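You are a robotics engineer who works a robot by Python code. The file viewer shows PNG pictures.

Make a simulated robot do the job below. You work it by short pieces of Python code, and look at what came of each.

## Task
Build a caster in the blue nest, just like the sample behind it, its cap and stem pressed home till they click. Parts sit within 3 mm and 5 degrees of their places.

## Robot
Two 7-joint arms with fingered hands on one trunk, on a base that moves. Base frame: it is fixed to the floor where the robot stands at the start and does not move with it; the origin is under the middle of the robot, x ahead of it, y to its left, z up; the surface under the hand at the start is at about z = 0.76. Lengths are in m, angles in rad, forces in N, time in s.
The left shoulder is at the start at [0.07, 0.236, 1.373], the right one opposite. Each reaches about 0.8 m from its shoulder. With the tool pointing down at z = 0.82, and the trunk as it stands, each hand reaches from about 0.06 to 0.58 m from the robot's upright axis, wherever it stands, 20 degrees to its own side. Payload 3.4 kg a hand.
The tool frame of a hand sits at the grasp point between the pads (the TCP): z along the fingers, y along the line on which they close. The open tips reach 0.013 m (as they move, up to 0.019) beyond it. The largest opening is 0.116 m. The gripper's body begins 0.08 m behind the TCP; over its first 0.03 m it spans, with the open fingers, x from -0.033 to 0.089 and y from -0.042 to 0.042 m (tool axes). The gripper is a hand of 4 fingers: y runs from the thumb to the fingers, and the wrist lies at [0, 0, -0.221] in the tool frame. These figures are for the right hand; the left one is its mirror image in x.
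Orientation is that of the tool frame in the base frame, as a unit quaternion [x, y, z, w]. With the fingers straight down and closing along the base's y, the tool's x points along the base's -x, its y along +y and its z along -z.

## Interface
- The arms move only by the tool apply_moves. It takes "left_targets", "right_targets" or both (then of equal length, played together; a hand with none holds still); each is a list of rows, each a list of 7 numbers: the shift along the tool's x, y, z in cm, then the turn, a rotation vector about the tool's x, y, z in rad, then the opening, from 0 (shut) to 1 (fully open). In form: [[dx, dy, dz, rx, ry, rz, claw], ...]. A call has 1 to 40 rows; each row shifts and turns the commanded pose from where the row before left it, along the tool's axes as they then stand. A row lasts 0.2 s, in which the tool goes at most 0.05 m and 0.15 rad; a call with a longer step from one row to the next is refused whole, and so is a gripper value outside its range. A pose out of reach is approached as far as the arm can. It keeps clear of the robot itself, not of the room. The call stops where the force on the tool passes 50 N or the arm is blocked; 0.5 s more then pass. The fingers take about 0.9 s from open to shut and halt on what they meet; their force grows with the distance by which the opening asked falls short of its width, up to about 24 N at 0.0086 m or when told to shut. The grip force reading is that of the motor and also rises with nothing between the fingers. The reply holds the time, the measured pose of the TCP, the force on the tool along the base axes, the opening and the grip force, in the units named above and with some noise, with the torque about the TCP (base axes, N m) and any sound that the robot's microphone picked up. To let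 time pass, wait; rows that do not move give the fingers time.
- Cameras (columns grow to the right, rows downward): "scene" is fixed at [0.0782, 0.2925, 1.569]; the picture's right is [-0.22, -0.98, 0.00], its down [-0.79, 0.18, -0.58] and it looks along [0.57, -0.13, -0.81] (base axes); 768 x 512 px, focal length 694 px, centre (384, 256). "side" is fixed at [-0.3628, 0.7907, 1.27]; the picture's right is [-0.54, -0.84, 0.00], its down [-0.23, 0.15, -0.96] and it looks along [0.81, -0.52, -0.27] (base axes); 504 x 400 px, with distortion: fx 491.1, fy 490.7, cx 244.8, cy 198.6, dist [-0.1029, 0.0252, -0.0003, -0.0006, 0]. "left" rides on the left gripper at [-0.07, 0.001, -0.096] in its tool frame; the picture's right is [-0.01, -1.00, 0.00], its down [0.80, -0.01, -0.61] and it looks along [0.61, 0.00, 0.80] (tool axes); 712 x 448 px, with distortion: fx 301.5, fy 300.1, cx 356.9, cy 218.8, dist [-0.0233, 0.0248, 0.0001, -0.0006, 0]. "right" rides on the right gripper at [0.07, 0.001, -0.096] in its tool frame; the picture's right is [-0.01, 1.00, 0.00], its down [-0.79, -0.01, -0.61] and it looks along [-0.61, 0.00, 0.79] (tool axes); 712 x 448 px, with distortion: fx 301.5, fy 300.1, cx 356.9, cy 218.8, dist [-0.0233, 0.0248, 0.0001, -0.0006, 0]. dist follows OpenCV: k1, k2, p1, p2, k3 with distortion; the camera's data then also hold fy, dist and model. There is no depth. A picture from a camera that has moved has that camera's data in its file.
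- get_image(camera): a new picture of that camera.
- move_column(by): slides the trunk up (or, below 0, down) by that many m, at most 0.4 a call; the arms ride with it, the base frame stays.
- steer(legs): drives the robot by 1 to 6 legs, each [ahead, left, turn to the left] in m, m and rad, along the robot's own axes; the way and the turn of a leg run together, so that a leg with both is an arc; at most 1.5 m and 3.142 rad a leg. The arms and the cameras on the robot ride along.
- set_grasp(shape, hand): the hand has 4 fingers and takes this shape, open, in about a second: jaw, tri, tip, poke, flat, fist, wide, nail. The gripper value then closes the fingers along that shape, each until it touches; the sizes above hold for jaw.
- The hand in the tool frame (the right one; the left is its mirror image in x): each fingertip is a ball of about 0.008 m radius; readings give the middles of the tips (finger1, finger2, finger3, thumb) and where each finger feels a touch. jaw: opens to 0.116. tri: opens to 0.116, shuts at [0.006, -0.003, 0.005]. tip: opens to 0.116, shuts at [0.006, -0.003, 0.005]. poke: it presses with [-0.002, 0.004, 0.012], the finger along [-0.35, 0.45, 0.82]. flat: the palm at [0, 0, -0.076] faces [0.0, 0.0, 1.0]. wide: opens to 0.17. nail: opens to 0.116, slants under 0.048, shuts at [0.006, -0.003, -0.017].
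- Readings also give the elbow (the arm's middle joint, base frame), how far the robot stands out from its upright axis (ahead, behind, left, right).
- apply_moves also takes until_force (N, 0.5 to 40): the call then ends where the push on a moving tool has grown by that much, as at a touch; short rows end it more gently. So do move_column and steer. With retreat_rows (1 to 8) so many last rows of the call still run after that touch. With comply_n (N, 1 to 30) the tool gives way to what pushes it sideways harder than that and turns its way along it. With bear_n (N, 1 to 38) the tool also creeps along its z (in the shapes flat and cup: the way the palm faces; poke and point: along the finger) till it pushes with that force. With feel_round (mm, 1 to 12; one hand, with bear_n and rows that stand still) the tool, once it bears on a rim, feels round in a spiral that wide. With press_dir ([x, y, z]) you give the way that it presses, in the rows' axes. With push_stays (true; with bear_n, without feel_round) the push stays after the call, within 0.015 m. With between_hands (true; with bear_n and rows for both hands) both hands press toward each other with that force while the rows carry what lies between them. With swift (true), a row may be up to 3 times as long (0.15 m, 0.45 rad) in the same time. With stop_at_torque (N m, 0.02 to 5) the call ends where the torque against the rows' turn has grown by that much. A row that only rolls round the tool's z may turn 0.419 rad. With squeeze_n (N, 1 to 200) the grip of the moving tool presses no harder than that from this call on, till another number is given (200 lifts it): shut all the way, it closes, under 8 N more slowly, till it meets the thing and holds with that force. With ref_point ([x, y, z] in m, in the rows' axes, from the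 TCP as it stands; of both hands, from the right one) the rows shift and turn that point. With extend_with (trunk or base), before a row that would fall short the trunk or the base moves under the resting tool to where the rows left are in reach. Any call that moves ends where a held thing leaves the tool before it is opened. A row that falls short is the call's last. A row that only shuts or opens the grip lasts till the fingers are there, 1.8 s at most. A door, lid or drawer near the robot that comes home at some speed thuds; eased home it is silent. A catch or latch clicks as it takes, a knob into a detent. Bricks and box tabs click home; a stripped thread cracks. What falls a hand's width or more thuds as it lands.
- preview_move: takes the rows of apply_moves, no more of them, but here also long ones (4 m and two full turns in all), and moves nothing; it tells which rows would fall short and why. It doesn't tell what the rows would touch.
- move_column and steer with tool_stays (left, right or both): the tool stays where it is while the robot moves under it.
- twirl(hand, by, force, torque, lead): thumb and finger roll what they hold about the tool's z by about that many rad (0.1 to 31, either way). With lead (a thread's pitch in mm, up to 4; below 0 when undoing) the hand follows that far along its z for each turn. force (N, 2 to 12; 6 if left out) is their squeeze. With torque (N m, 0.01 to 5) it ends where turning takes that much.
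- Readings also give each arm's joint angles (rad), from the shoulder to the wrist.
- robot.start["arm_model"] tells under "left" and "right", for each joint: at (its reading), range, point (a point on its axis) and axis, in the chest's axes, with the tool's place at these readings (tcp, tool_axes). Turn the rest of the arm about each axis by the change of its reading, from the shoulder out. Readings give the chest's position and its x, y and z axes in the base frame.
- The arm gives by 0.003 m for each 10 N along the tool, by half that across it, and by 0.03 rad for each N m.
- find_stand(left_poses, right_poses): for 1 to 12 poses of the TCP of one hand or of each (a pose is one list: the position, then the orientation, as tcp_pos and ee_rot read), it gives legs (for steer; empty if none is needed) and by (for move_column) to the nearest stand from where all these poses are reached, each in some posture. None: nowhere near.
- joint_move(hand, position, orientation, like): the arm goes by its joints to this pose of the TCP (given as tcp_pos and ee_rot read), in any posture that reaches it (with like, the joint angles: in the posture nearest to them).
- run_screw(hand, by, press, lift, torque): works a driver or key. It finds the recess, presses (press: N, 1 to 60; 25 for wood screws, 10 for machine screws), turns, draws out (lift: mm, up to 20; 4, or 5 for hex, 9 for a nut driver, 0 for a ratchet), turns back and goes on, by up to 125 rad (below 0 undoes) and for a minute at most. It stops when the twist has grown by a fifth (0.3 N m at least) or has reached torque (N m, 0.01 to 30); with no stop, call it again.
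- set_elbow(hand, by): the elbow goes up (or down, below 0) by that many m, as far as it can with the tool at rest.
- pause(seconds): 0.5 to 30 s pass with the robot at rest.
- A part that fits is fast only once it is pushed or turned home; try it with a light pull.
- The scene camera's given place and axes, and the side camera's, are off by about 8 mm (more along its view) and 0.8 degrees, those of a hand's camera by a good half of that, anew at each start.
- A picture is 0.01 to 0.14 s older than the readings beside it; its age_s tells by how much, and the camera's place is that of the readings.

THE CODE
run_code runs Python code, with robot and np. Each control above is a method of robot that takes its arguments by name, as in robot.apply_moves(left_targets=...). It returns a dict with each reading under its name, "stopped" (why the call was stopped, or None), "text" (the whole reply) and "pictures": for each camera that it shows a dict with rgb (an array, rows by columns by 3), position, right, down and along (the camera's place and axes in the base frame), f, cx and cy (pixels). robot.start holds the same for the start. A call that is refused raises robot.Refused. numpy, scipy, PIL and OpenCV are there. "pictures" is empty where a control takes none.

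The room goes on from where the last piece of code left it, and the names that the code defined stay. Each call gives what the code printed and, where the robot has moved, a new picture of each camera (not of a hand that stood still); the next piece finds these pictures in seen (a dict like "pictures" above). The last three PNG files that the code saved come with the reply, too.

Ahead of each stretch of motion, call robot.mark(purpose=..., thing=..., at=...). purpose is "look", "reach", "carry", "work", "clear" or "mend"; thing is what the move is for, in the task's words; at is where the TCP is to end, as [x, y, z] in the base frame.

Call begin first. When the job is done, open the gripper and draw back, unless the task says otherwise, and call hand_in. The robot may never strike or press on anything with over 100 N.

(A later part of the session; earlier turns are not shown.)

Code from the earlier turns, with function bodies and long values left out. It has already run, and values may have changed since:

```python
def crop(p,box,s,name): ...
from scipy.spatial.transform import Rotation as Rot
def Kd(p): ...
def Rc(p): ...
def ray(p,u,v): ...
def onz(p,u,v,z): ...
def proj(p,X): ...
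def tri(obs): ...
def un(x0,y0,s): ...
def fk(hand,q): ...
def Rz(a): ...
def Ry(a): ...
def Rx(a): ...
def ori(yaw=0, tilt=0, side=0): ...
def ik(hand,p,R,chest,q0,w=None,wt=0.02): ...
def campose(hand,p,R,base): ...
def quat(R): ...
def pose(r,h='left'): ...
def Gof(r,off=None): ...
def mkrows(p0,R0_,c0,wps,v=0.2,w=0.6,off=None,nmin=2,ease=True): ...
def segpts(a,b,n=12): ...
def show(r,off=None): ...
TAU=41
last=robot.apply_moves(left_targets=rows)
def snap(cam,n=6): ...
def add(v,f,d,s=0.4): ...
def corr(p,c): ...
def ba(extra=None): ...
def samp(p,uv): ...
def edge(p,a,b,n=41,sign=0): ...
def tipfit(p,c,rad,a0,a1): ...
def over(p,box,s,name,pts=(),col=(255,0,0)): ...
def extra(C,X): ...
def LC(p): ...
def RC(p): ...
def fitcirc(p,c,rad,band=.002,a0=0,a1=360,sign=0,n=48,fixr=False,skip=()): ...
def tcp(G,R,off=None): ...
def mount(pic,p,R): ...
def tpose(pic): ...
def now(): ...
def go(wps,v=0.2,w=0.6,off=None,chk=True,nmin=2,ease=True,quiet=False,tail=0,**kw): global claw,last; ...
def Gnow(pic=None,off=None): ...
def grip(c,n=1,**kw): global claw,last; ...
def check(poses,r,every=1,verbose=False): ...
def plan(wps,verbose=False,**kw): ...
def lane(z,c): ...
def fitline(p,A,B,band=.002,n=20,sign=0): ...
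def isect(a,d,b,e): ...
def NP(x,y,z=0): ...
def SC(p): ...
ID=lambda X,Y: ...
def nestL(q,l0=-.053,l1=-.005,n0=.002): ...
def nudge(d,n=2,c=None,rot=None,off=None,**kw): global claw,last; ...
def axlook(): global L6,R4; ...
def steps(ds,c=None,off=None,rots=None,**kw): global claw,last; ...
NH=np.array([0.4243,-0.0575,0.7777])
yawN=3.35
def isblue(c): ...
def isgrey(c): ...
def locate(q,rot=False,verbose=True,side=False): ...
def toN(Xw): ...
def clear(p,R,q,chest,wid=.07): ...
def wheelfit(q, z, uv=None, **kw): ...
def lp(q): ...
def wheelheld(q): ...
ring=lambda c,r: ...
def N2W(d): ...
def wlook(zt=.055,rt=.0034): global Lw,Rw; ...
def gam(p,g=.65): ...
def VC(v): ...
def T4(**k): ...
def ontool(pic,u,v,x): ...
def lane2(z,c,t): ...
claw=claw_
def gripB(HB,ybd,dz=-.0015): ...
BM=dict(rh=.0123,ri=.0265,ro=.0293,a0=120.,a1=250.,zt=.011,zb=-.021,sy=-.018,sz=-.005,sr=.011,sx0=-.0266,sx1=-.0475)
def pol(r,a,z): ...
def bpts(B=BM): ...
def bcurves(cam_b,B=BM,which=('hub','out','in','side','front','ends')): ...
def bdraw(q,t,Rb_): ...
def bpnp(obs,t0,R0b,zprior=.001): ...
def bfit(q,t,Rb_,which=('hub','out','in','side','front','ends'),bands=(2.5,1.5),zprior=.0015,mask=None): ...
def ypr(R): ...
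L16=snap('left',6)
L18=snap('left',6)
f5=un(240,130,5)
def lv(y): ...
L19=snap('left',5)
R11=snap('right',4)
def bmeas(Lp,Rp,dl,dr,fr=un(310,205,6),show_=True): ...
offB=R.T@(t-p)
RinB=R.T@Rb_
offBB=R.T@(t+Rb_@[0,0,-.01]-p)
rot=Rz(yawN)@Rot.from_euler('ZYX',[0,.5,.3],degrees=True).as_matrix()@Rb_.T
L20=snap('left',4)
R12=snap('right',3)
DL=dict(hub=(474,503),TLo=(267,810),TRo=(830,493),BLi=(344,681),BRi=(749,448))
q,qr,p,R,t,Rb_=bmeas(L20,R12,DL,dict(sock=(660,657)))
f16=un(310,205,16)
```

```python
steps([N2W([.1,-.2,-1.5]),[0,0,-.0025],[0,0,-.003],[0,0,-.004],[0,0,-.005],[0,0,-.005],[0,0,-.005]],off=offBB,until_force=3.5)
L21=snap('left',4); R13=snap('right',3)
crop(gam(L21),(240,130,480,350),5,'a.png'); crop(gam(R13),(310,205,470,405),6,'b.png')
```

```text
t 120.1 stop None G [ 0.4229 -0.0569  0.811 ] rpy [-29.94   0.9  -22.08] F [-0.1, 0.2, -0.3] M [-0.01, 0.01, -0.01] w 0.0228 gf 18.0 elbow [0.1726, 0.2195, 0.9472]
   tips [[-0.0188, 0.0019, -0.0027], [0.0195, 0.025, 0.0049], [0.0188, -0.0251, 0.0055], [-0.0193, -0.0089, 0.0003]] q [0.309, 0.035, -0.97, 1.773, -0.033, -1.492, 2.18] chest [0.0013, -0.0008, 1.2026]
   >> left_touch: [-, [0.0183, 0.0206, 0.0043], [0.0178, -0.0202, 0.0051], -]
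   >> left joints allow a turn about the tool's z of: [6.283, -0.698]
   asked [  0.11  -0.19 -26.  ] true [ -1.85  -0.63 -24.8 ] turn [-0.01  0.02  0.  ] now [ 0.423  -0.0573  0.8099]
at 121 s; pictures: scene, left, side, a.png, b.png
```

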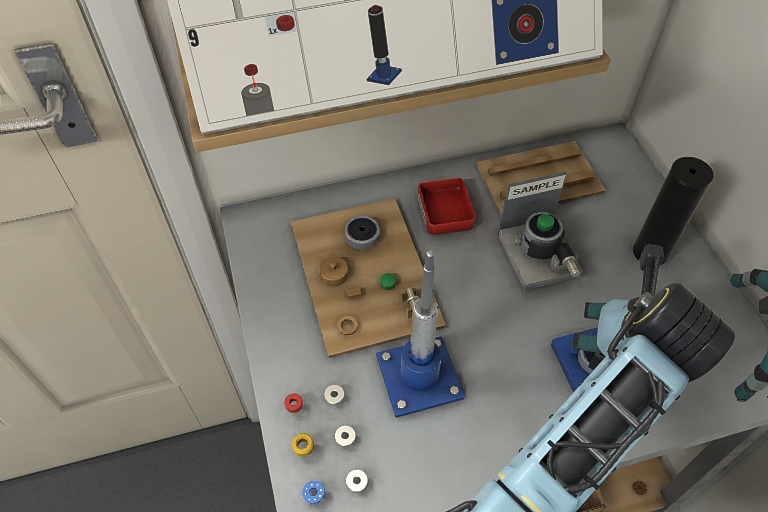

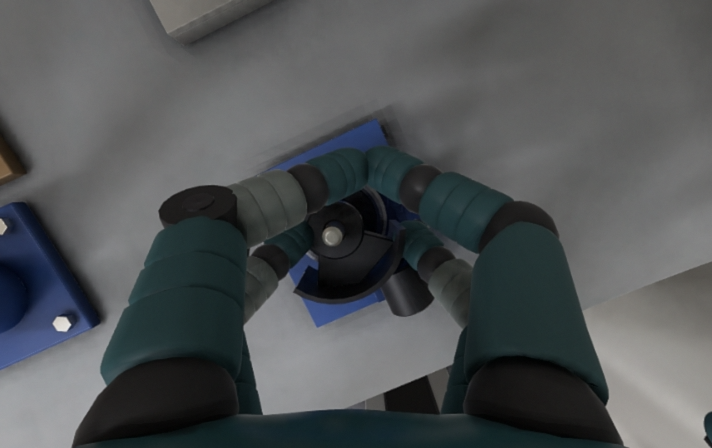

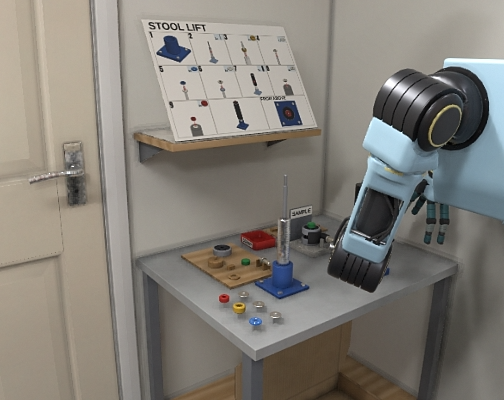

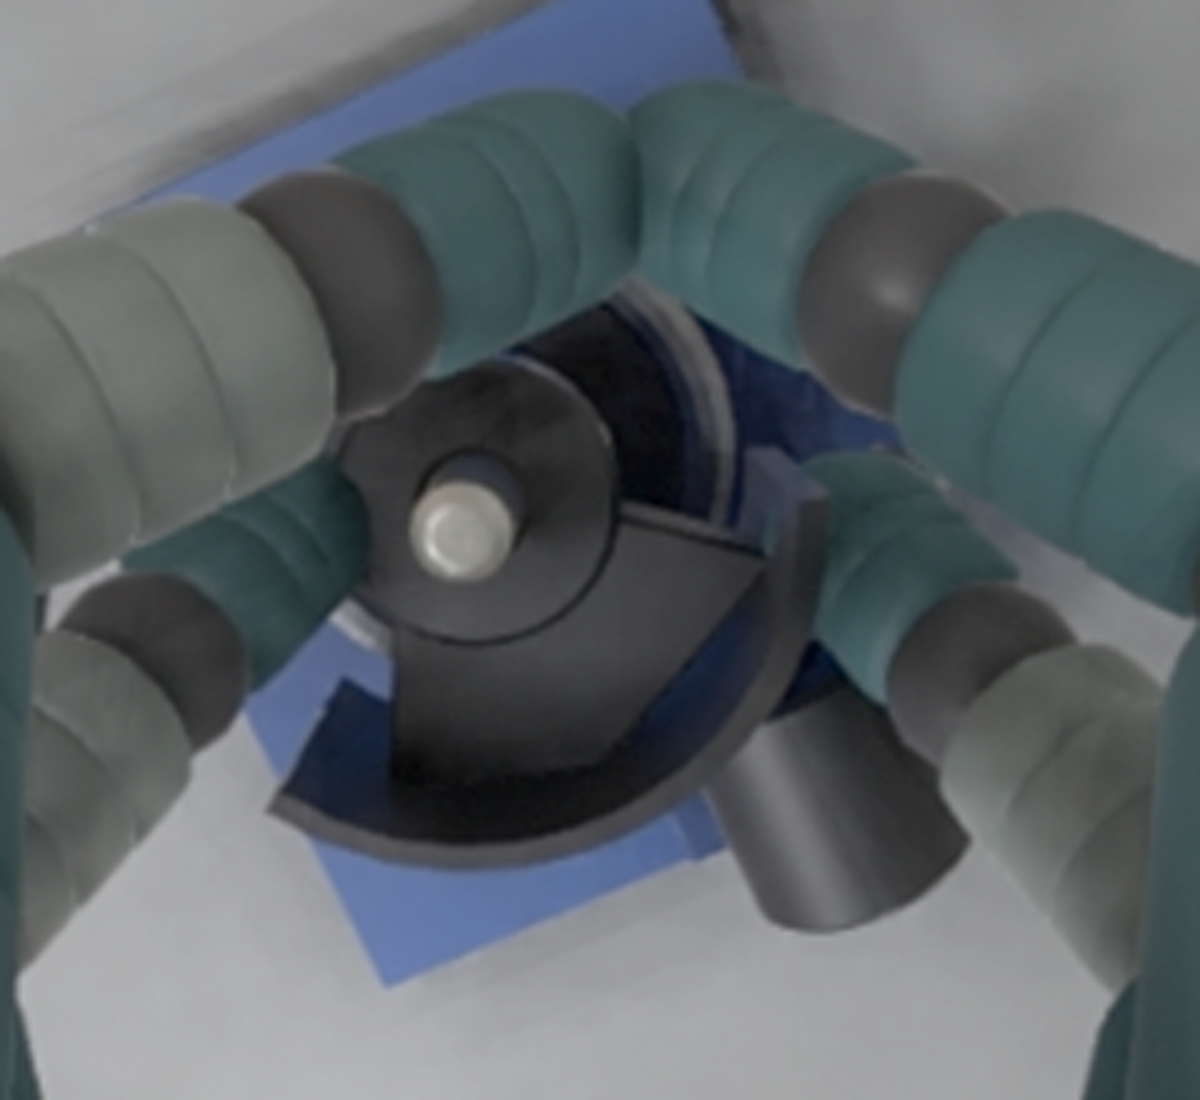

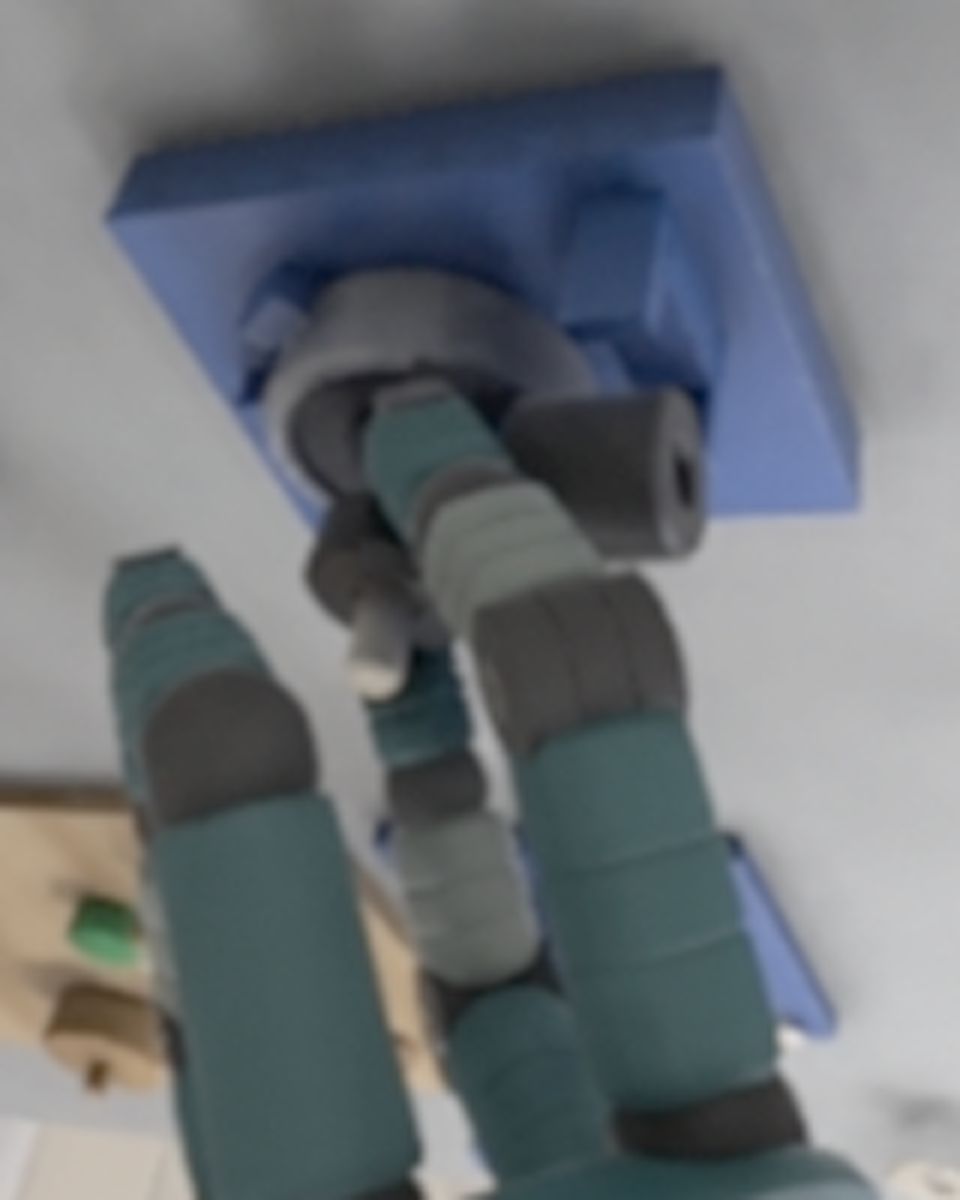

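```python
q,qr,p,R,t,Rb_=bmeas(L21,R13,DL,dict(sock=(683,477)))
print('axle tip',toN(onz(q,*f5(463,531),NH[2]+.055)))
```

```text
locate [13 34  1 23] [ 0.92 -0.6   2.67  0.26  0.1  -2.  ] res mm 0.05
locate [10 38  4  0] [ 0.22 -2.23  1.41  0.52 -0.33 -0.37] res mm 0.05
hub [-0.83 -0.34 43.21] ypr vs nest [0.1  0.35 1.31] [ 0.5  0.2  0.1  0.1 -0.2  0.2 -0.1 -0.3 -0.2  0.4 -1.   0.2]
bore bottom [-0.89 -0.11 33.22] socket face [-48.33 -18.3   38.09]
axle tip [-0.9 -0.1 55. ]
at 121 s; pictures: none, as the robot has not moved
```

```python
steps([N2W([.2,0,-3]),[0,0,-.003],[0,0,-.003],[0,0,-.002],[0,0,-.002],[0,0,-.0015],[0,0,-.0015],[0,0,-.0015]],off=offBB,until_force=3.5)
L22=snap('left',4); R14=snap('right',3)
crop(gam(L22),(240,130,480,350),5,'a.png'); crop(gam(R14),(310,205,470,405),6,'b.png')
q=locate(LC(L22)); p,R=lp(q); print('hub by grip',toN(p+R@offB))
```

```text
t 124.7 stop stopped in row 8 (left hand): the force on the tool changed by as much as was asked; the commanded pose now lies on the row's line, as far along as the tool got G [ 0.4248 -0.0564  0.7976] rpy [-30.04   0.92 -22.07] F [-0.2, 0.4, -0.4] M [0.0, 0.0, 0.0] w 0.0229 gf 17.6 elbow [0.1668, 0.2229, 0.948]
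   tips [[-0.0188, 0.0019, -0.0027], [0.0195, 0.025, 0.0049], [0.0188, -0.0251, 0.0055], [-0.0193, -0.0089, 0.0003]] q [0.298, 0.037, -0.972, 1.74, -0.042, -1.452, 2.182] chest [0.0013, -0.0008, 1.2025]
   >> left_touch: [-, [0.0177, 0.0202, 0.0052], [0.018, -0.0208, 0.0046], -]
   >> left joints allow a turn about the tool's z of: [6.283, -0.698]
   >> stopped in row 8 (left hand): the force on the tool changed by as much as was asked; the commanded pose now lies on the row's line, as far along as the tool got
   asked [  0.2    0.01 -17.5 ] true [  1.4    0.44 -12.68] turn [0.03 0.04 0.07] now [ 0.4244 -0.0569  0.7973]
locate [18 33  1 22] [ 0.35 -1.25  2.62  0.17  0.08 -3.2 ] res mm 0.04
hub by grip [ 0.52 -0.78 32.27]
at 125 s; pictures: scene, left, side, a.png, b.png
```

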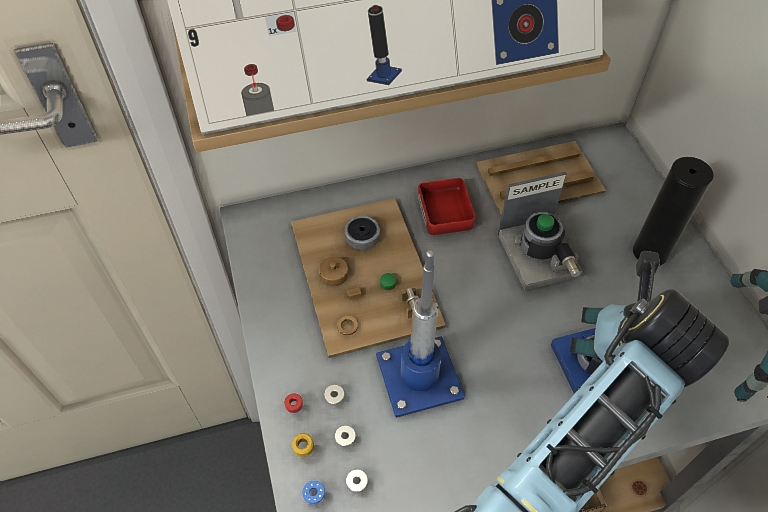

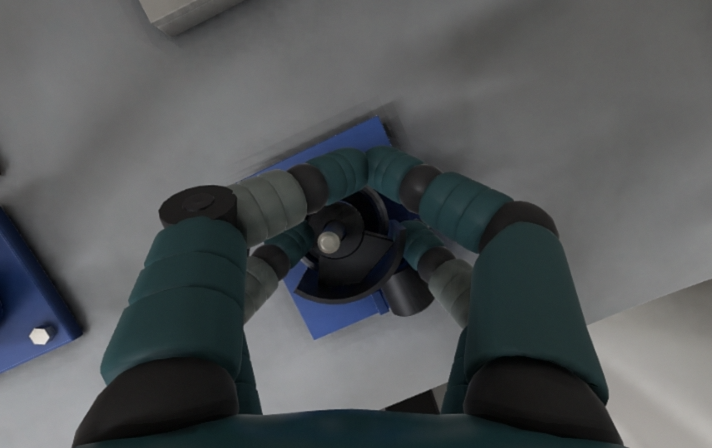

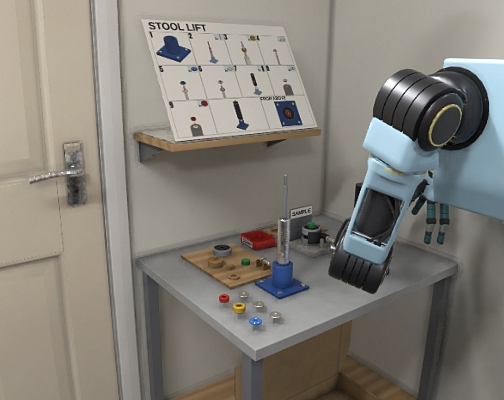

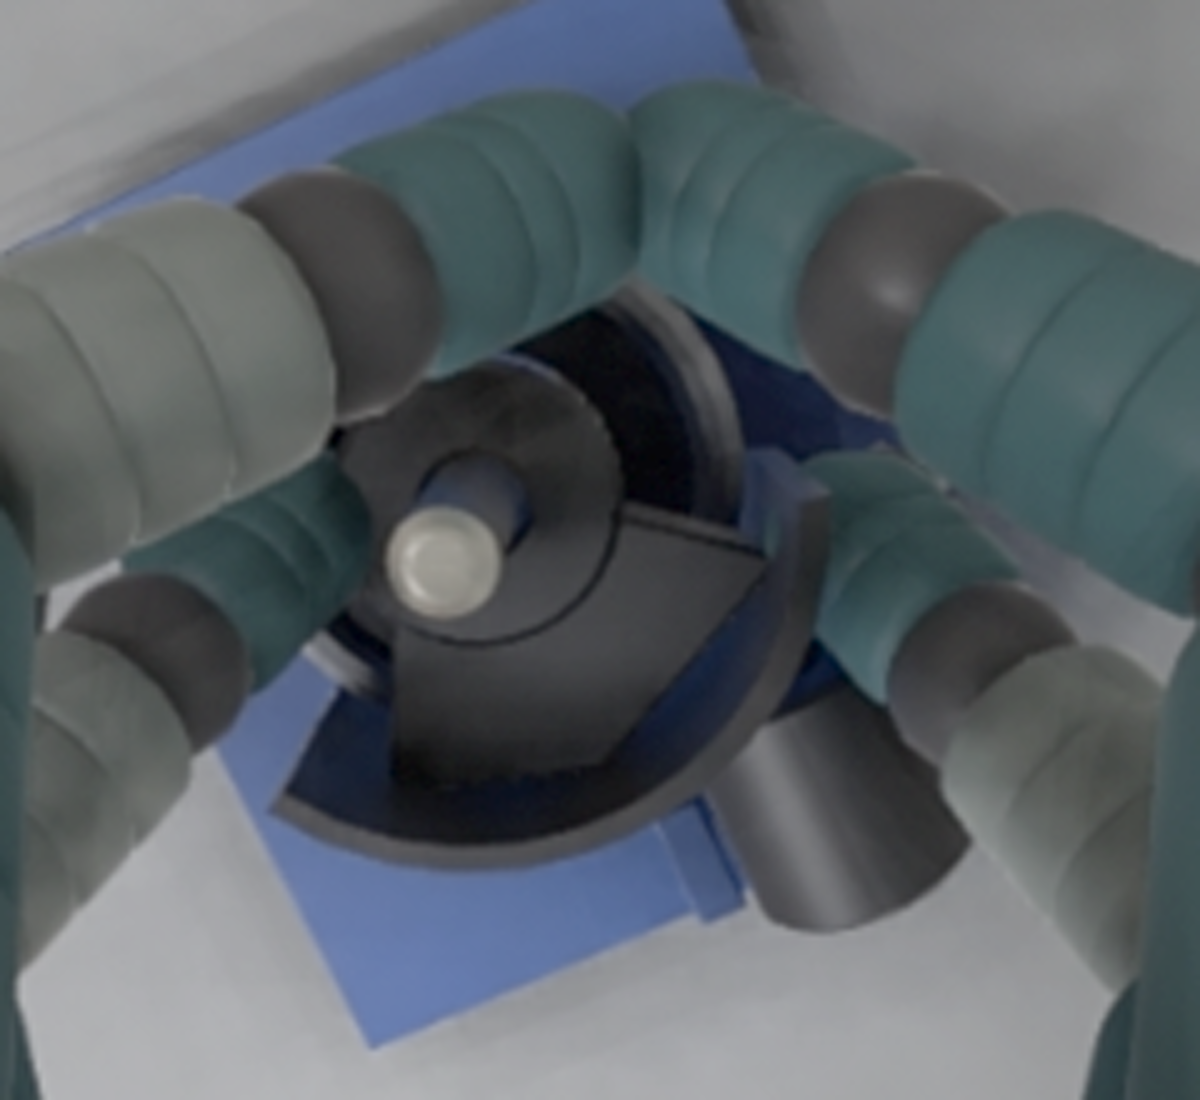

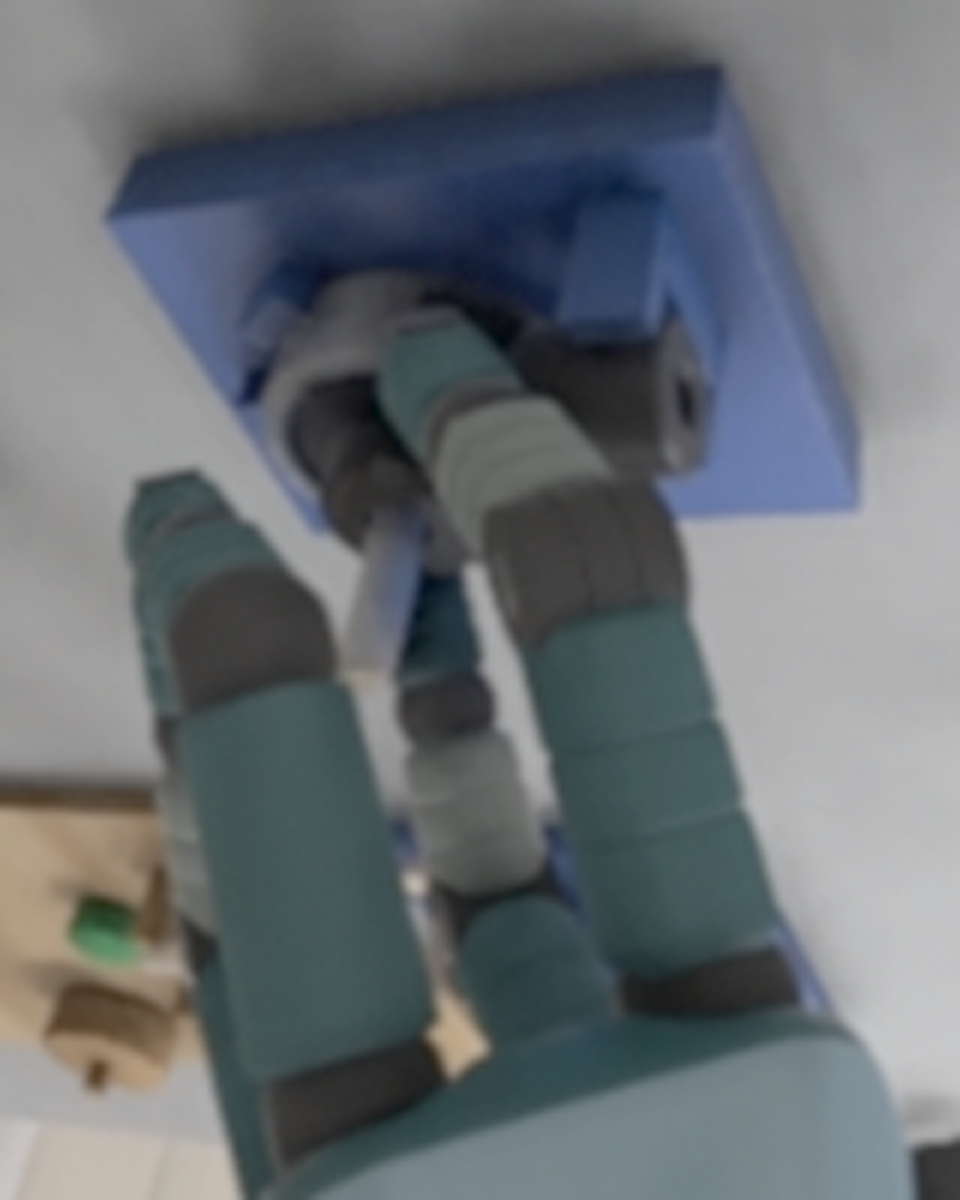

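```python
G0=Gnow(); p0,Rr=now()
robot.mark(purpose='clear',thing='body',at=tcp(G0+[0,0,.045],Rr))
grip(.46)
go([(G0+[0,0,.022],Rr,.5),(G0+[-.002,.003,.05],ori(-25,38),.57)],v=.12,chk=False)
L23=snap('left',8); R15=snap('right',8)
crop(gam(L23),(240,120,480,350),5,'a.png'); crop(gam(R15),(320,205,460,345),8,'b.png')
```

```text
t 128.3 stop None G [ 0.4182 -0.0633  0.8051] rpy [-30.05   0.89 -21.96] F [0.7, -1.1, -0.4] M [0.01, 0.0, 0.02] w 0.0532 gf 0.1 elbow [0.1668, 0.2229, 0.948]
   tips [[-0.0195, 0.0345, 0.0044], [0.0187, 0.0364, 0.0047], [0.019, -0.0348, 0.0062], [-0.019, -0.0345, 0.0046]] q [0.297, 0.037, -0.97, 1.742, -0.042, -1.452, 2.182] chest [0.0012, -0.0008, 1.2026]
   >> left joints allow a turn about the tool's z of: [6.283, -0.698]
t 130.0 stop None G [ 0.4168 -0.0589  0.8536] rpy [-38.08  -0.1  -25.22] F [0.2, 0.2, -0.3] M [0.0, 0.03, 0.01] w 0.0656 gf 0.1 elbow [0.1557, 0.2434, 0.945]
   tips [[-0.0185, 0.0404, 0.0048], [0.019, 0.0408, 0.0044], [0.018, -0.0397, 0.0054], [-0.0196, -0.0408, 0.005]] q [0.265, 0.112, -0.97, 1.953, -0.072, -1.442, 2.15] chest [0.0012, -0.0007, 1.2026]
   >> left joints allow a turn about the tool's z of: [6.283, -1.047]
at 130 s; pictures: scene, left, side, a.png, b.png
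```

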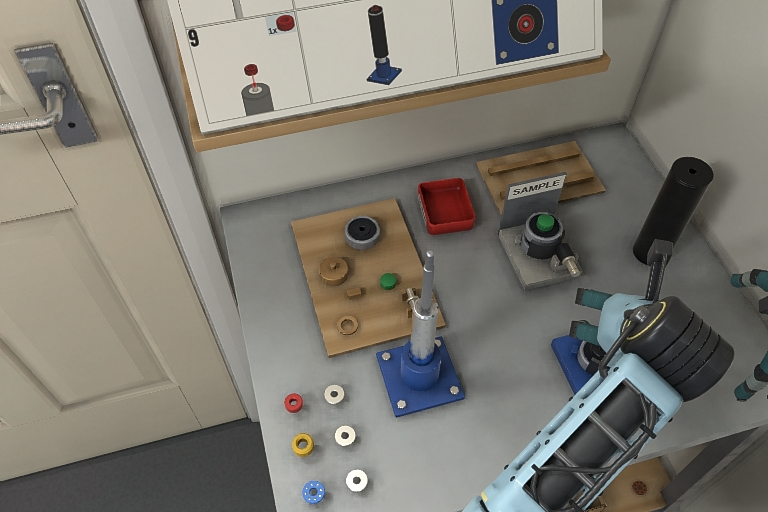

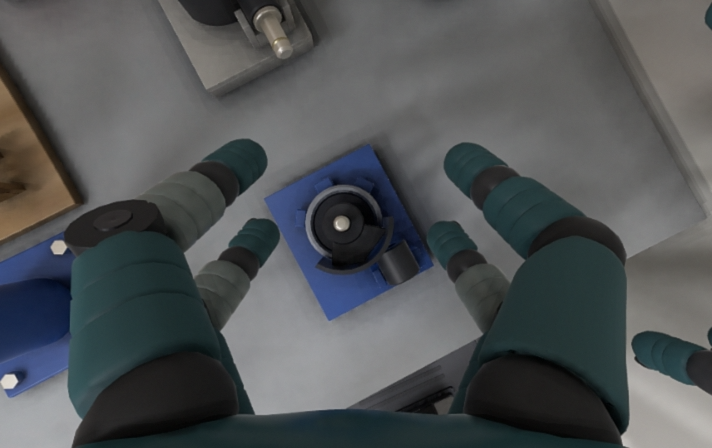

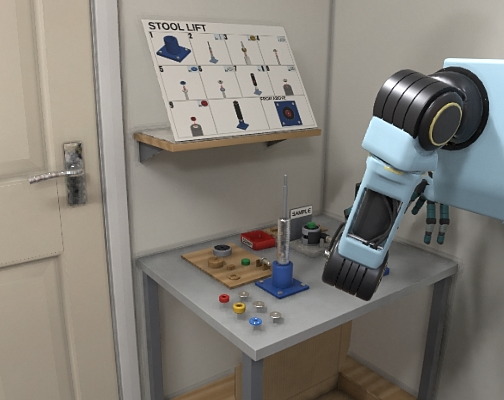

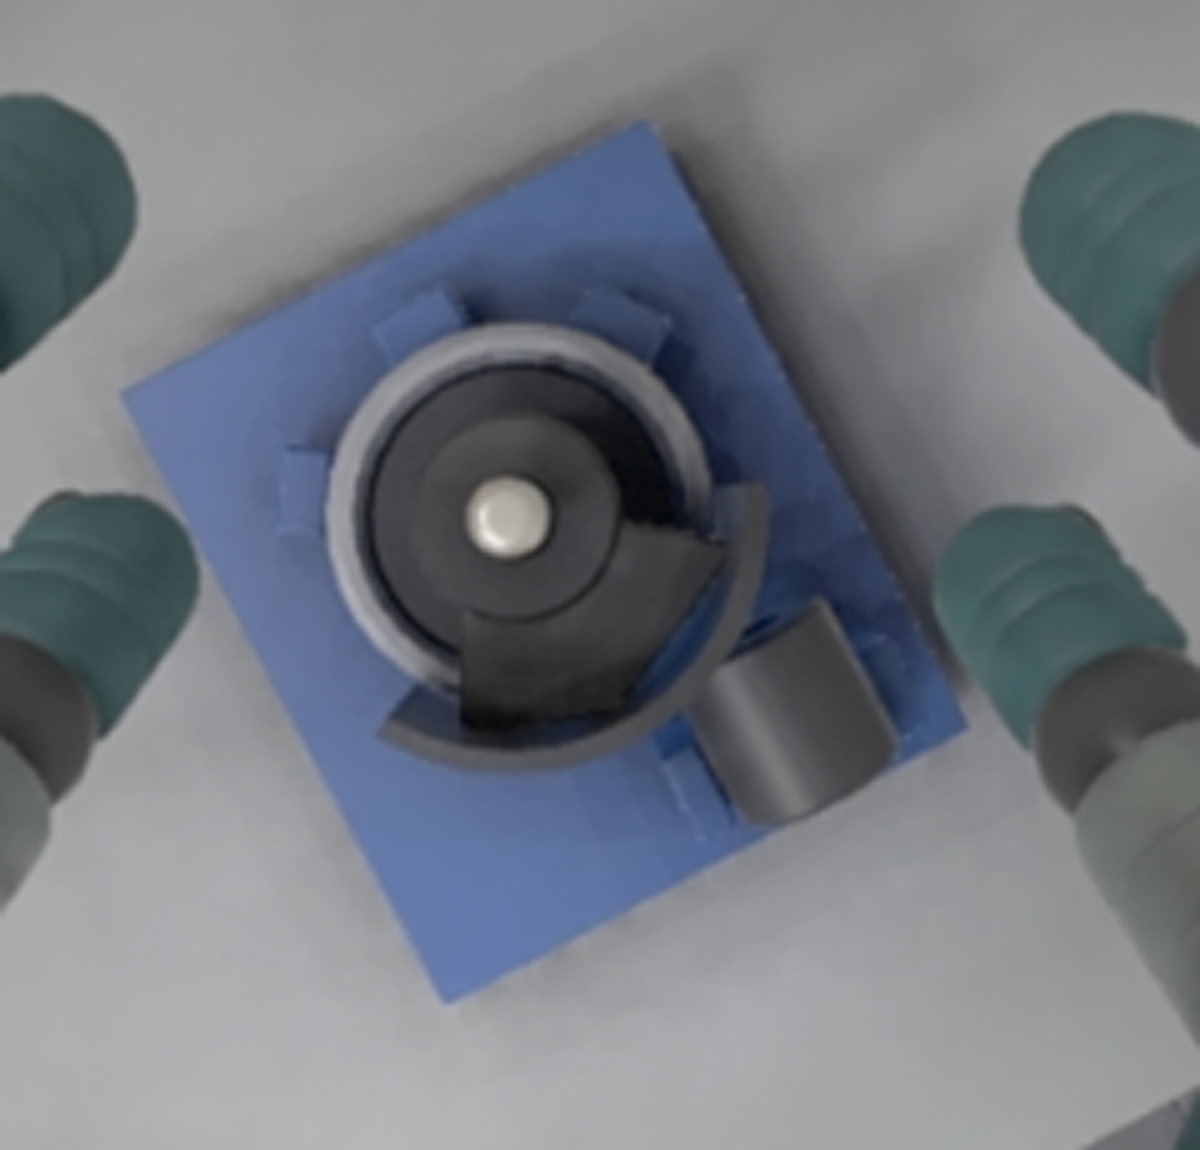

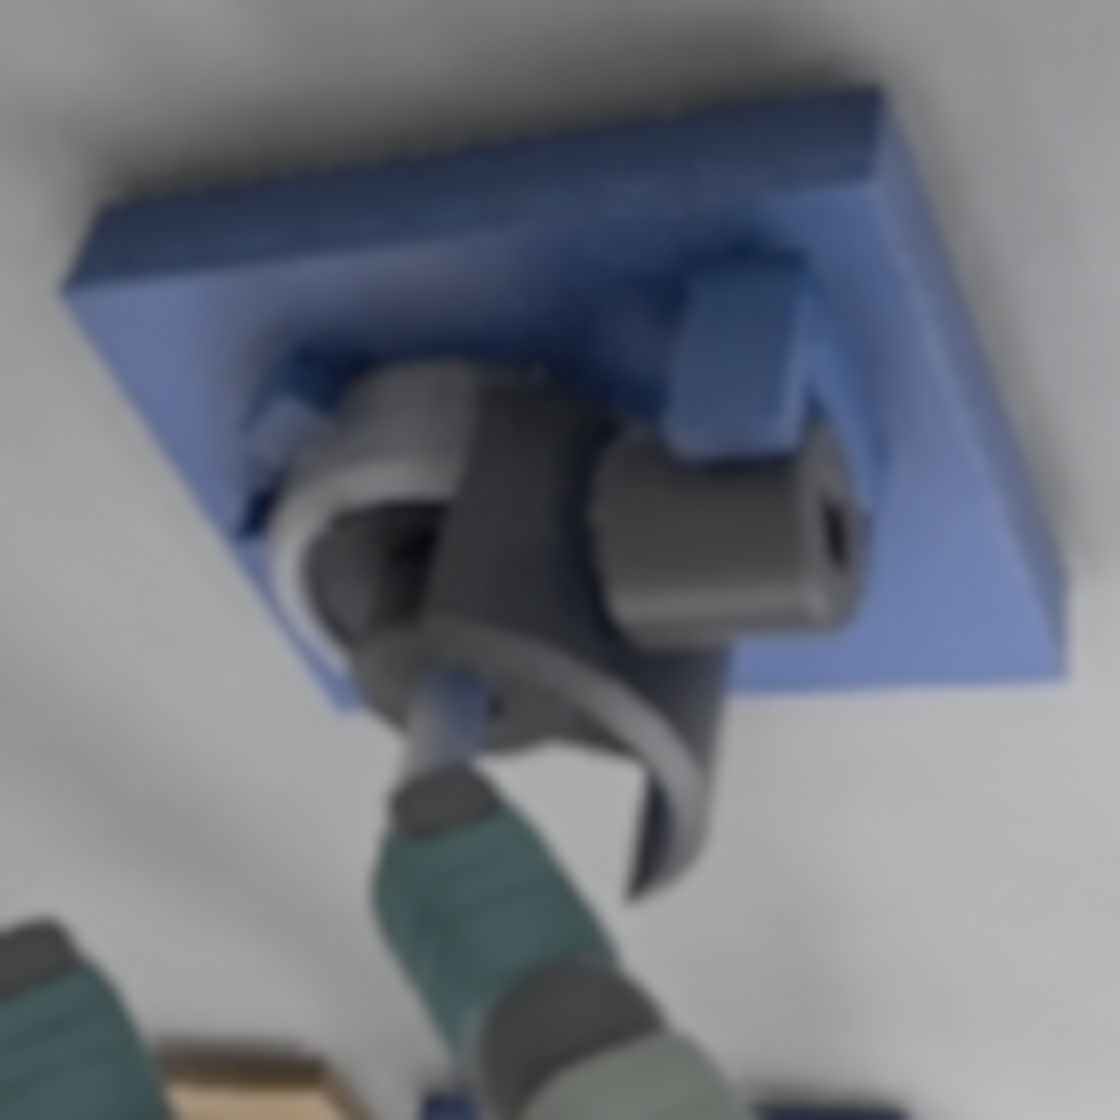

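```python
q=locate(LC(L23)); qr=locate(RC(R15),side=True); g5=un(240,120,5); f8=un(320,205,8)
obs=[(q,k,np.array(g5(*v))) for k,v in dict(hub=(514,519),TLo=(377,738),TRo=(767,483)).items()]+[(qr,k,np.array(f8(*v))) for k,v in dict(sock=(835,533),TLo=(628,902),TRo=(422,622)).items()]
t,Rb_,res=bpnp(obs,NP(0,0,.0285),Rz(yawN),zprior=.01); print('hub',toN(t),ypr(Rz(-yawN)@Rb_),res.round(1),'socket',toN(t+Rb_@bpts()['sock']))
print('axle tip',toN(onz(q,*g5(509,517),NH[2]+.055)))
for z in (.017,.018,.019): print(z,toN(fitcirc(qr,NP(0,0,z),.0213,band=.0015,a0=-75,a1=10,sign=1,fixr=True)[0]))
WA=wheelfit(LC(L18),.786,uv=(336,99))[0]; print('wheel',WA, wheelfit(LC(L16),.786,uv=(329,77))[0])
WA=np.array([WA[0],WA[1],.7785]); Rw_=ori(-30,TAU)
W=[((0.385,-0.005,0.864),ori(-36,TAU),.57)]+lane2(0.864,.57,TAU)[::-1]+[((0.52,0.285,0.85),ori(-36,TAU),.57),((0.625,0.23,0.83),Rw_,.57),((WA[0],WA[1],0.803),Rw_,.57)]
plan(W+[(WA,Rw_,.55)],v=.19)
```

```text
locate [39 45  3 32] [-0.19 -1.11  2.68  0.61  0.21 -2.3 ] res mm 0.07
locate [14 36  7  0] [ 0.3  -1.65  1.1   0.43 -0.11 -1.66] res mm 0.06
hub [-0.21 -0.26 29.41] [-0.13  0.85 -0.34] [ 0.6 -0.1 -0.3 -0.8 -0.2  0.1 -0.3  0.   1.5  0.6  0.1 -0.2] socket [-47.82 -18.18  25.22]
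axle tip [ 0.  -0.4 55. ]
0.017 [ 0.54  0.81 17.  ]
0.018 [-0.16 -0.21 18.  ]
0.019 [-0.78 -1.1  19.  ]
wheel [0.6849 0.1922 0.7838] [0.6835 0.1927 0.7845]
25 rows
min clearance post 0.033 shelf 0.031 ikerr 0.0001 maxq4 2.40 end q [ 0.85  0.35 -0.83  0.76  1.11 -0.69  1.12] elbow [0.28  0.307 1.044]
every row is in reach
left fingertips at the last pose, as now bent (base frame): [[0.729, 0.214, 0.805], [0.705, 0.228, 0.779], [0.664, 0.158, 0.779], [0.689, 0.143, 0.804]]
at 130 s; pictures: scene, side
```

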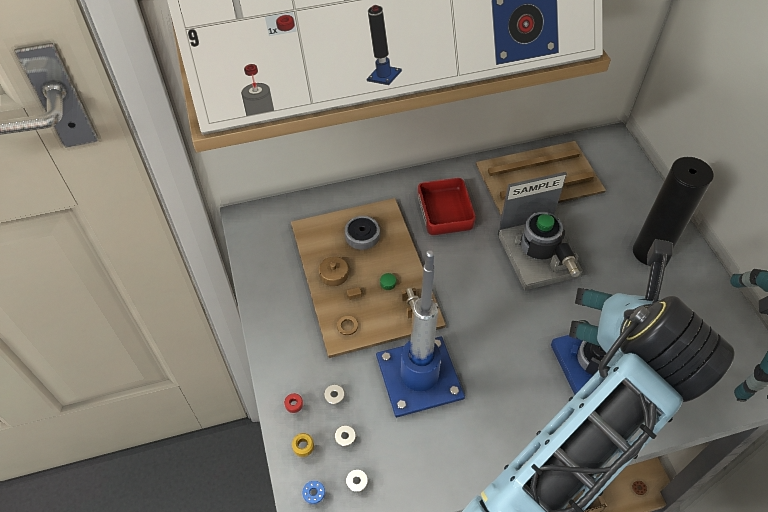

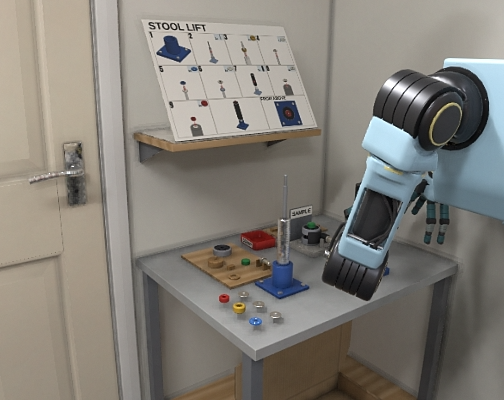

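```python
robot.mark(purpose='reach',thing='second wheel',at=tcp(WA,Rw_))
W[-1]=((0.6842,0.1925,0.80),Rw_,.57)
go(W,v=0.19,chk=False)
L24=snap('left',5); q=LC(L24); G=Gnow(L24)
c,e,pts=wheelfit(q,.786); print('wheel',c,e,'G',G,'diff',((c-G)*1000).round(2))
over(L24,(230,130,490,330),4,'a.png',pts+list(proj(q,[G])))
```

```text
t 136.0 stop None G [0.6828 0.1928 0.8023] rpy [-40.78   0.26 -29.96] F [1.2, 0.3, 1.2] M [0.0, 0.0, 0.01] w 0.0657 gf 0.2 elbow [0.271, 0.3199, 1.0429]
   tips [[-0.0191, 0.0409, 0.0044], [0.019, 0.0408, 0.0044], [0.0193, -0.0412, 0.0049], [-0.0196, -0.0408, 0.005]] q [0.796, 0.38, -0.719, 0.929, 0.96, -0.789, 1.215] chest [0.0042, 0.0003, 1.2037]
   >> left joints allow a turn about the tool's z of: [4.363, -2.443]
wheel [0.6843 0.1924 0.7845] 0.03860984271071115 G [0.6832 0.1916 0.8012] diff [  1.08   0.75 -16.61]
at 136 s; pictures: scene, left, side, a.png
```

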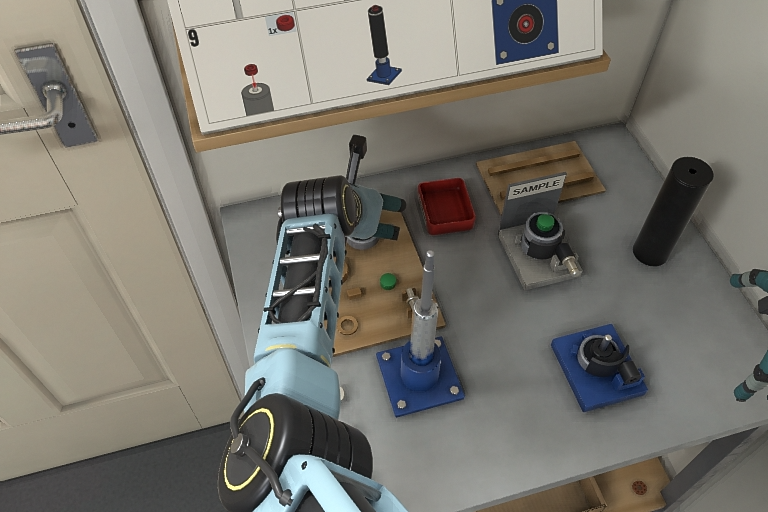

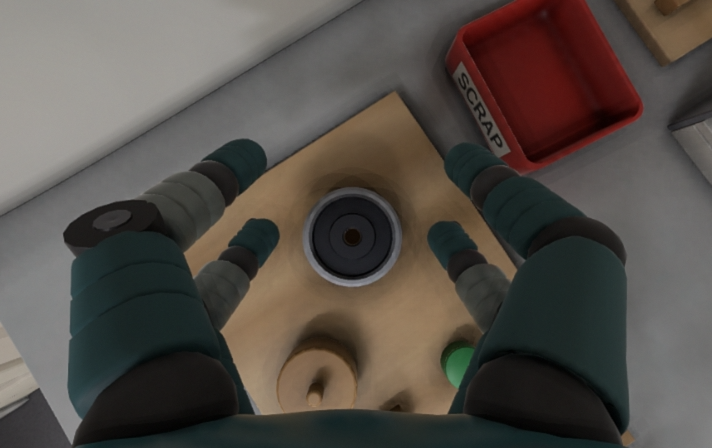

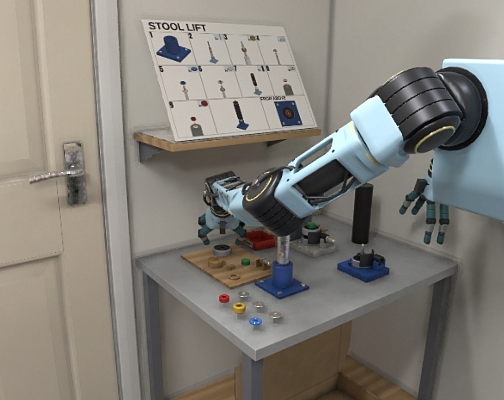

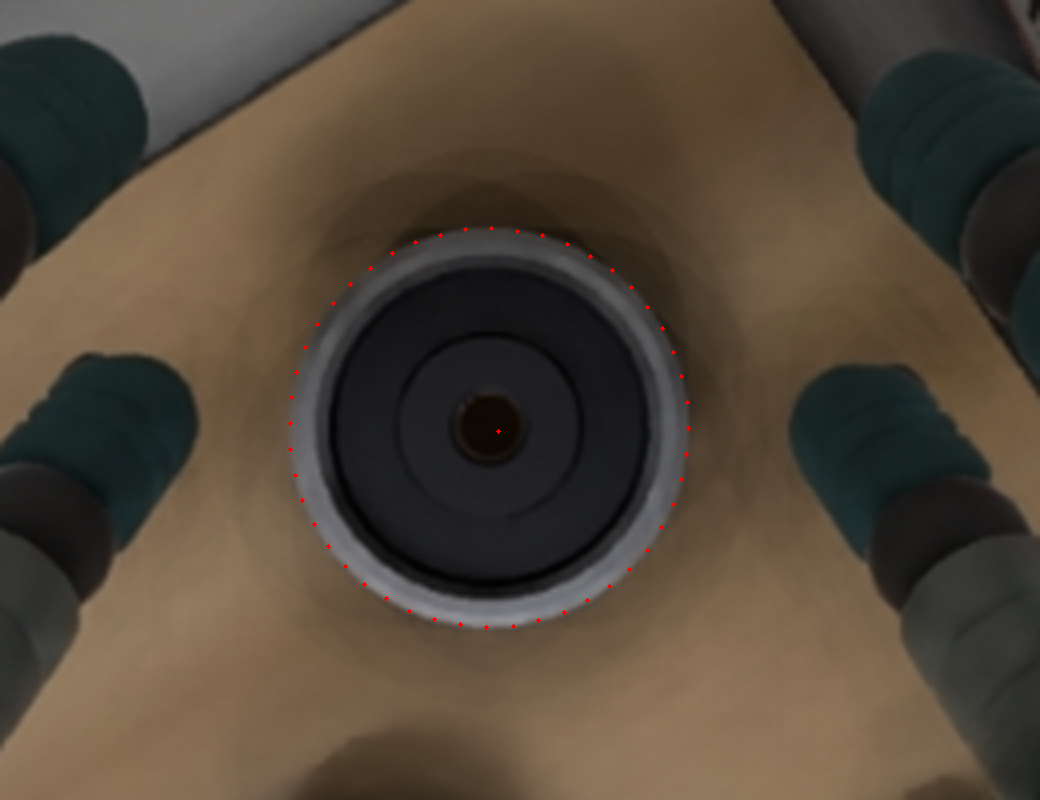

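```python
steps([[0,0,-.005],[0,0,-.008],[0,0,-.006],[0,0,-.003]],c=[.56,.55,.54,.53])
L25=snap('left',4); q=LC(L25); G=Gnow(L25)
c,e,pts=wheelfit(q,.786); print('wheel',c,e,'G',G,'diff',((c-G)*1000).round(2))
d=c-G
if np.linalg.norm(d[:2])<.002 and .003<d[2]<.008:
    grip(0,squeeze_n=16)
    L26=snap('left',5); q=LC(L26); G,c1,r1,c2,r2,pts=wheelheld(q); print('held',((c1-G)*1000).round(2),r1,r2)
    over(L26,(230,110,490,330),4,'a.png',pts)
```

```text
t 137.3 stop None G [0.6841 0.1941 0.7788] rpy [-40.72   0.31 -29.79] F [-0.7, 0.8, 0.5] M [0.01, 0.02, -0.01] w 0.0611 gf 0.0 elbow [0.2767, 0.3096, 1.0333]
   tips [[-0.0191, 0.0372, 0.0041], [0.0193, 0.038, 0.0052], [0.0195, -0.038, 0.0049], [-0.019, -0.0391, 0.0043]] q [0.796, 0.339, -0.712, 0.827, 0.986, -0.733, 1.138] chest [0.0042, 0.0003, 1.2037]
   >> left joints allow a turn about the tool's z of: [4.189, -2.618]
   asked [  0.   0. -22.] true [  1.8    1.47 -21.9 ] turn [-0.05  0.04  0.16] now [0.685  0.1931 0.7793]
wheel [0.6857 0.1936 0.785 ] 0.04013679158881639 G [0.685  0.1931 0.7793] diff [0.68 0.47 5.78]
t 142.5 stop None G [0.6842 0.1936 0.7787] rpy [-40.78   0.26 -29.96] F [0.3, 0.7, 0.1] M [-0.03, 0.0, -0.01] w 0.0129 gf 16.2 elbow [0.2767, 0.3096, 1.0333]
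   tips [[-0.0193, 0.0066, 0.0041], [0.0189, 0.0303, 0.0041], [0.0191, -0.0288, 0.0043], [-0.0192, -0.0037, 0.0045]] q [0.796, 0.337, -0.712, 0.827, 0.984, -0.733, 1.14] chest [0.0042, 0.0003, 1.2037]
   >> left_touch: [-, [0.0177, 0.0248, 0.004], [0.0191, -0.0238, 0.0033], -]
   >> left joints allow a turn about the tool's z of: [4.189, -2.618]
held [-0.36  0.87  6.5 ] 0.012027836182939912 0.02167390070282692
at 143 s; pictures: scene, left, side, a.png
```

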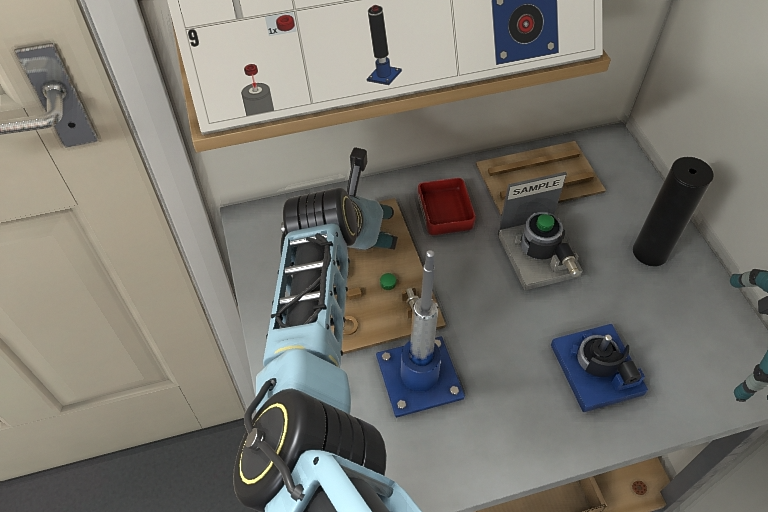

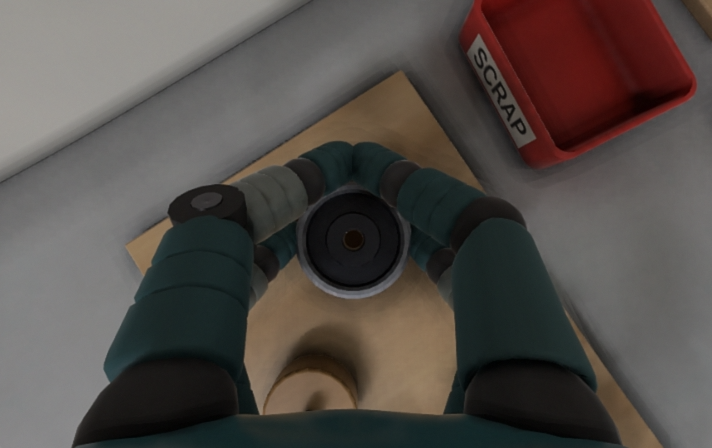

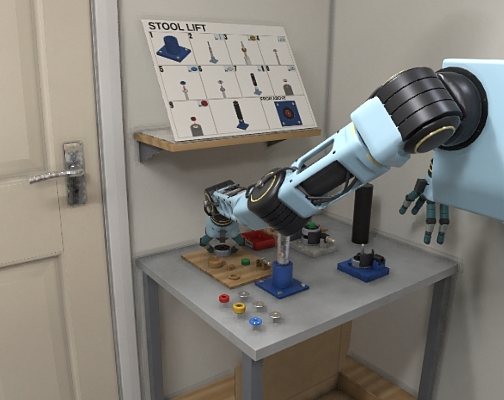

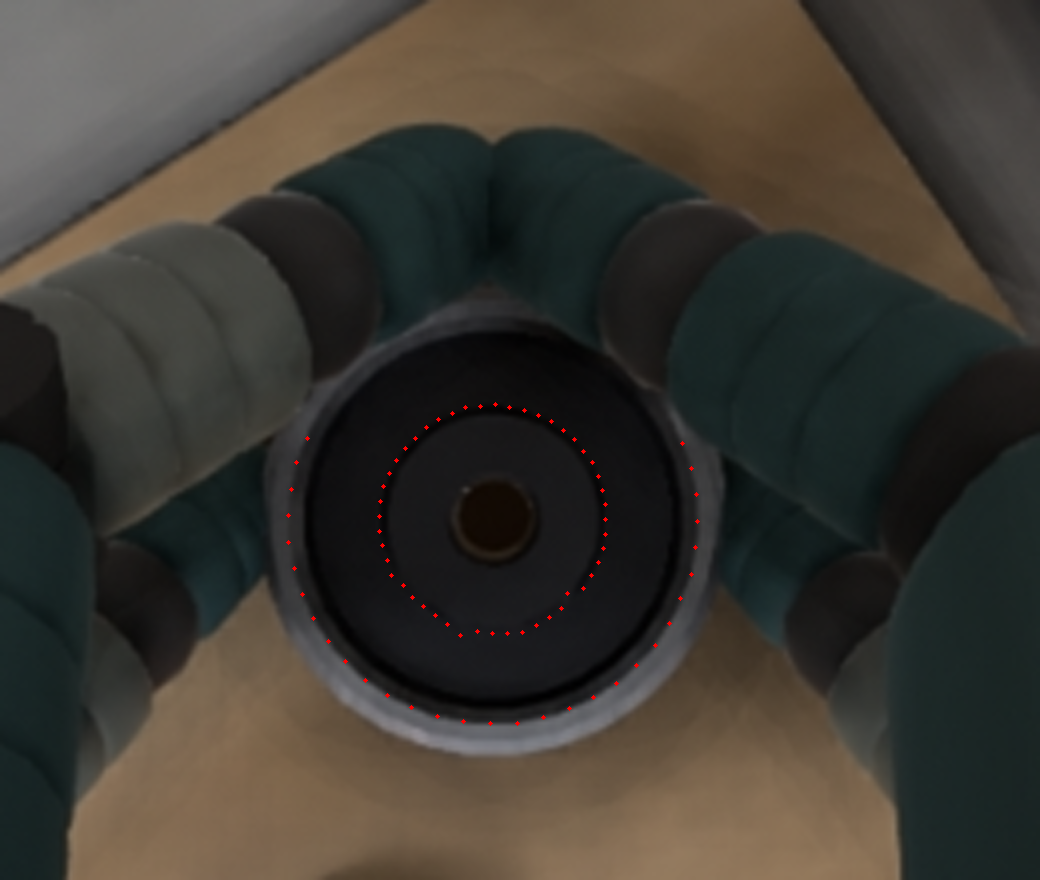

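```python
G0=Gnow(); R_6=ori(6,TAU)
W=[(G0+[0,0,.022],Rw_,0),((0.635,0.222,0.826),Rw_,0),((0.52,0.285,0.85),ori(-36,TAU),0)]+lane(0.866,0)+[((0.385,-0.005,0.872),ori(-26,TAU),0),((0.419,-0.05,0.868),ori(0,TAU),0),((0.4252,-0.0585,0.851),R_6,0)]
p0,Rr=now(); rows,poses=mkrows(p0,Rr,claw,W+[((0.4252,-0.0585,0.818),R_6,0)],v=.17); check(poses,last,every=2); txt=robot.preview_move(left_targets=rows)['text']; print(txt)
if txt.startswith('every row'):
    robot.mark(purpose='carry',thing='second wheel',at=tcp([NH[0],NH[1],0.818],R_6))
    go(W,v=0.17,chk=False)
    q,c1=wlook()
```

```text
min clearance post 0.034 shelf 0.033 ikerr 0.0002 maxq4 2.42 end q [ 0.26 -0.06 -1.07  1.67 -0.45 -1.56  2.7 ] elbow [0.155 0.194 0.945]
every row is in reach
left fingertips at the last pose, as now bent (base frame): [[0.451, -0.049, 0.843], [0.42, -0.028, 0.818], [0.426, -0.086, 0.818], [0.452, -0.059, 0.843]]
t 153.1 stop None G [ 0.4234 -0.0591  0.851 ] rpy [-40.8    0.19   6.06] F [0.2, 0.5, 0.2] M [-0.01, 0.04, 0.01] w 0.0127 gf 15.9 elbow [0.1468, 0.1813, 0.9457]
   tips [[-0.0193, 0.0066, 0.0041], [0.0189, 0.0303, 0.0041], [0.0188, -0.0285, 0.0044], [-0.0193, -0.0046, 0.0027]] q [0.236, -0.108, -1.021, 1.747, -0.499, -1.627, 2.602] chest [0.002, -0.0009, 1.2047]
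   >> left_touch: [-, [0.0181, 0.0252, 0.0041], [0.0194, -0.0238, 0.0041], -]
   >> left joints allow a turn about the tool's z of: [6.283, 0.0]
locate [14  0  3 32] [ 0.2  -2.12  1.75 -0.25  0.   -0.92] res mm 0.05
G [-0.49 -2.24 74.66] boss [-1.26 -1.73 81.16] 0.012 rim [-1.24 -1.73 81.16] 0.0216
expected tip px [349.0172 236.5666] bore px [352.8572 239.1222]
at 154 s; pictures: scene, left, side, a.png, b.png
```

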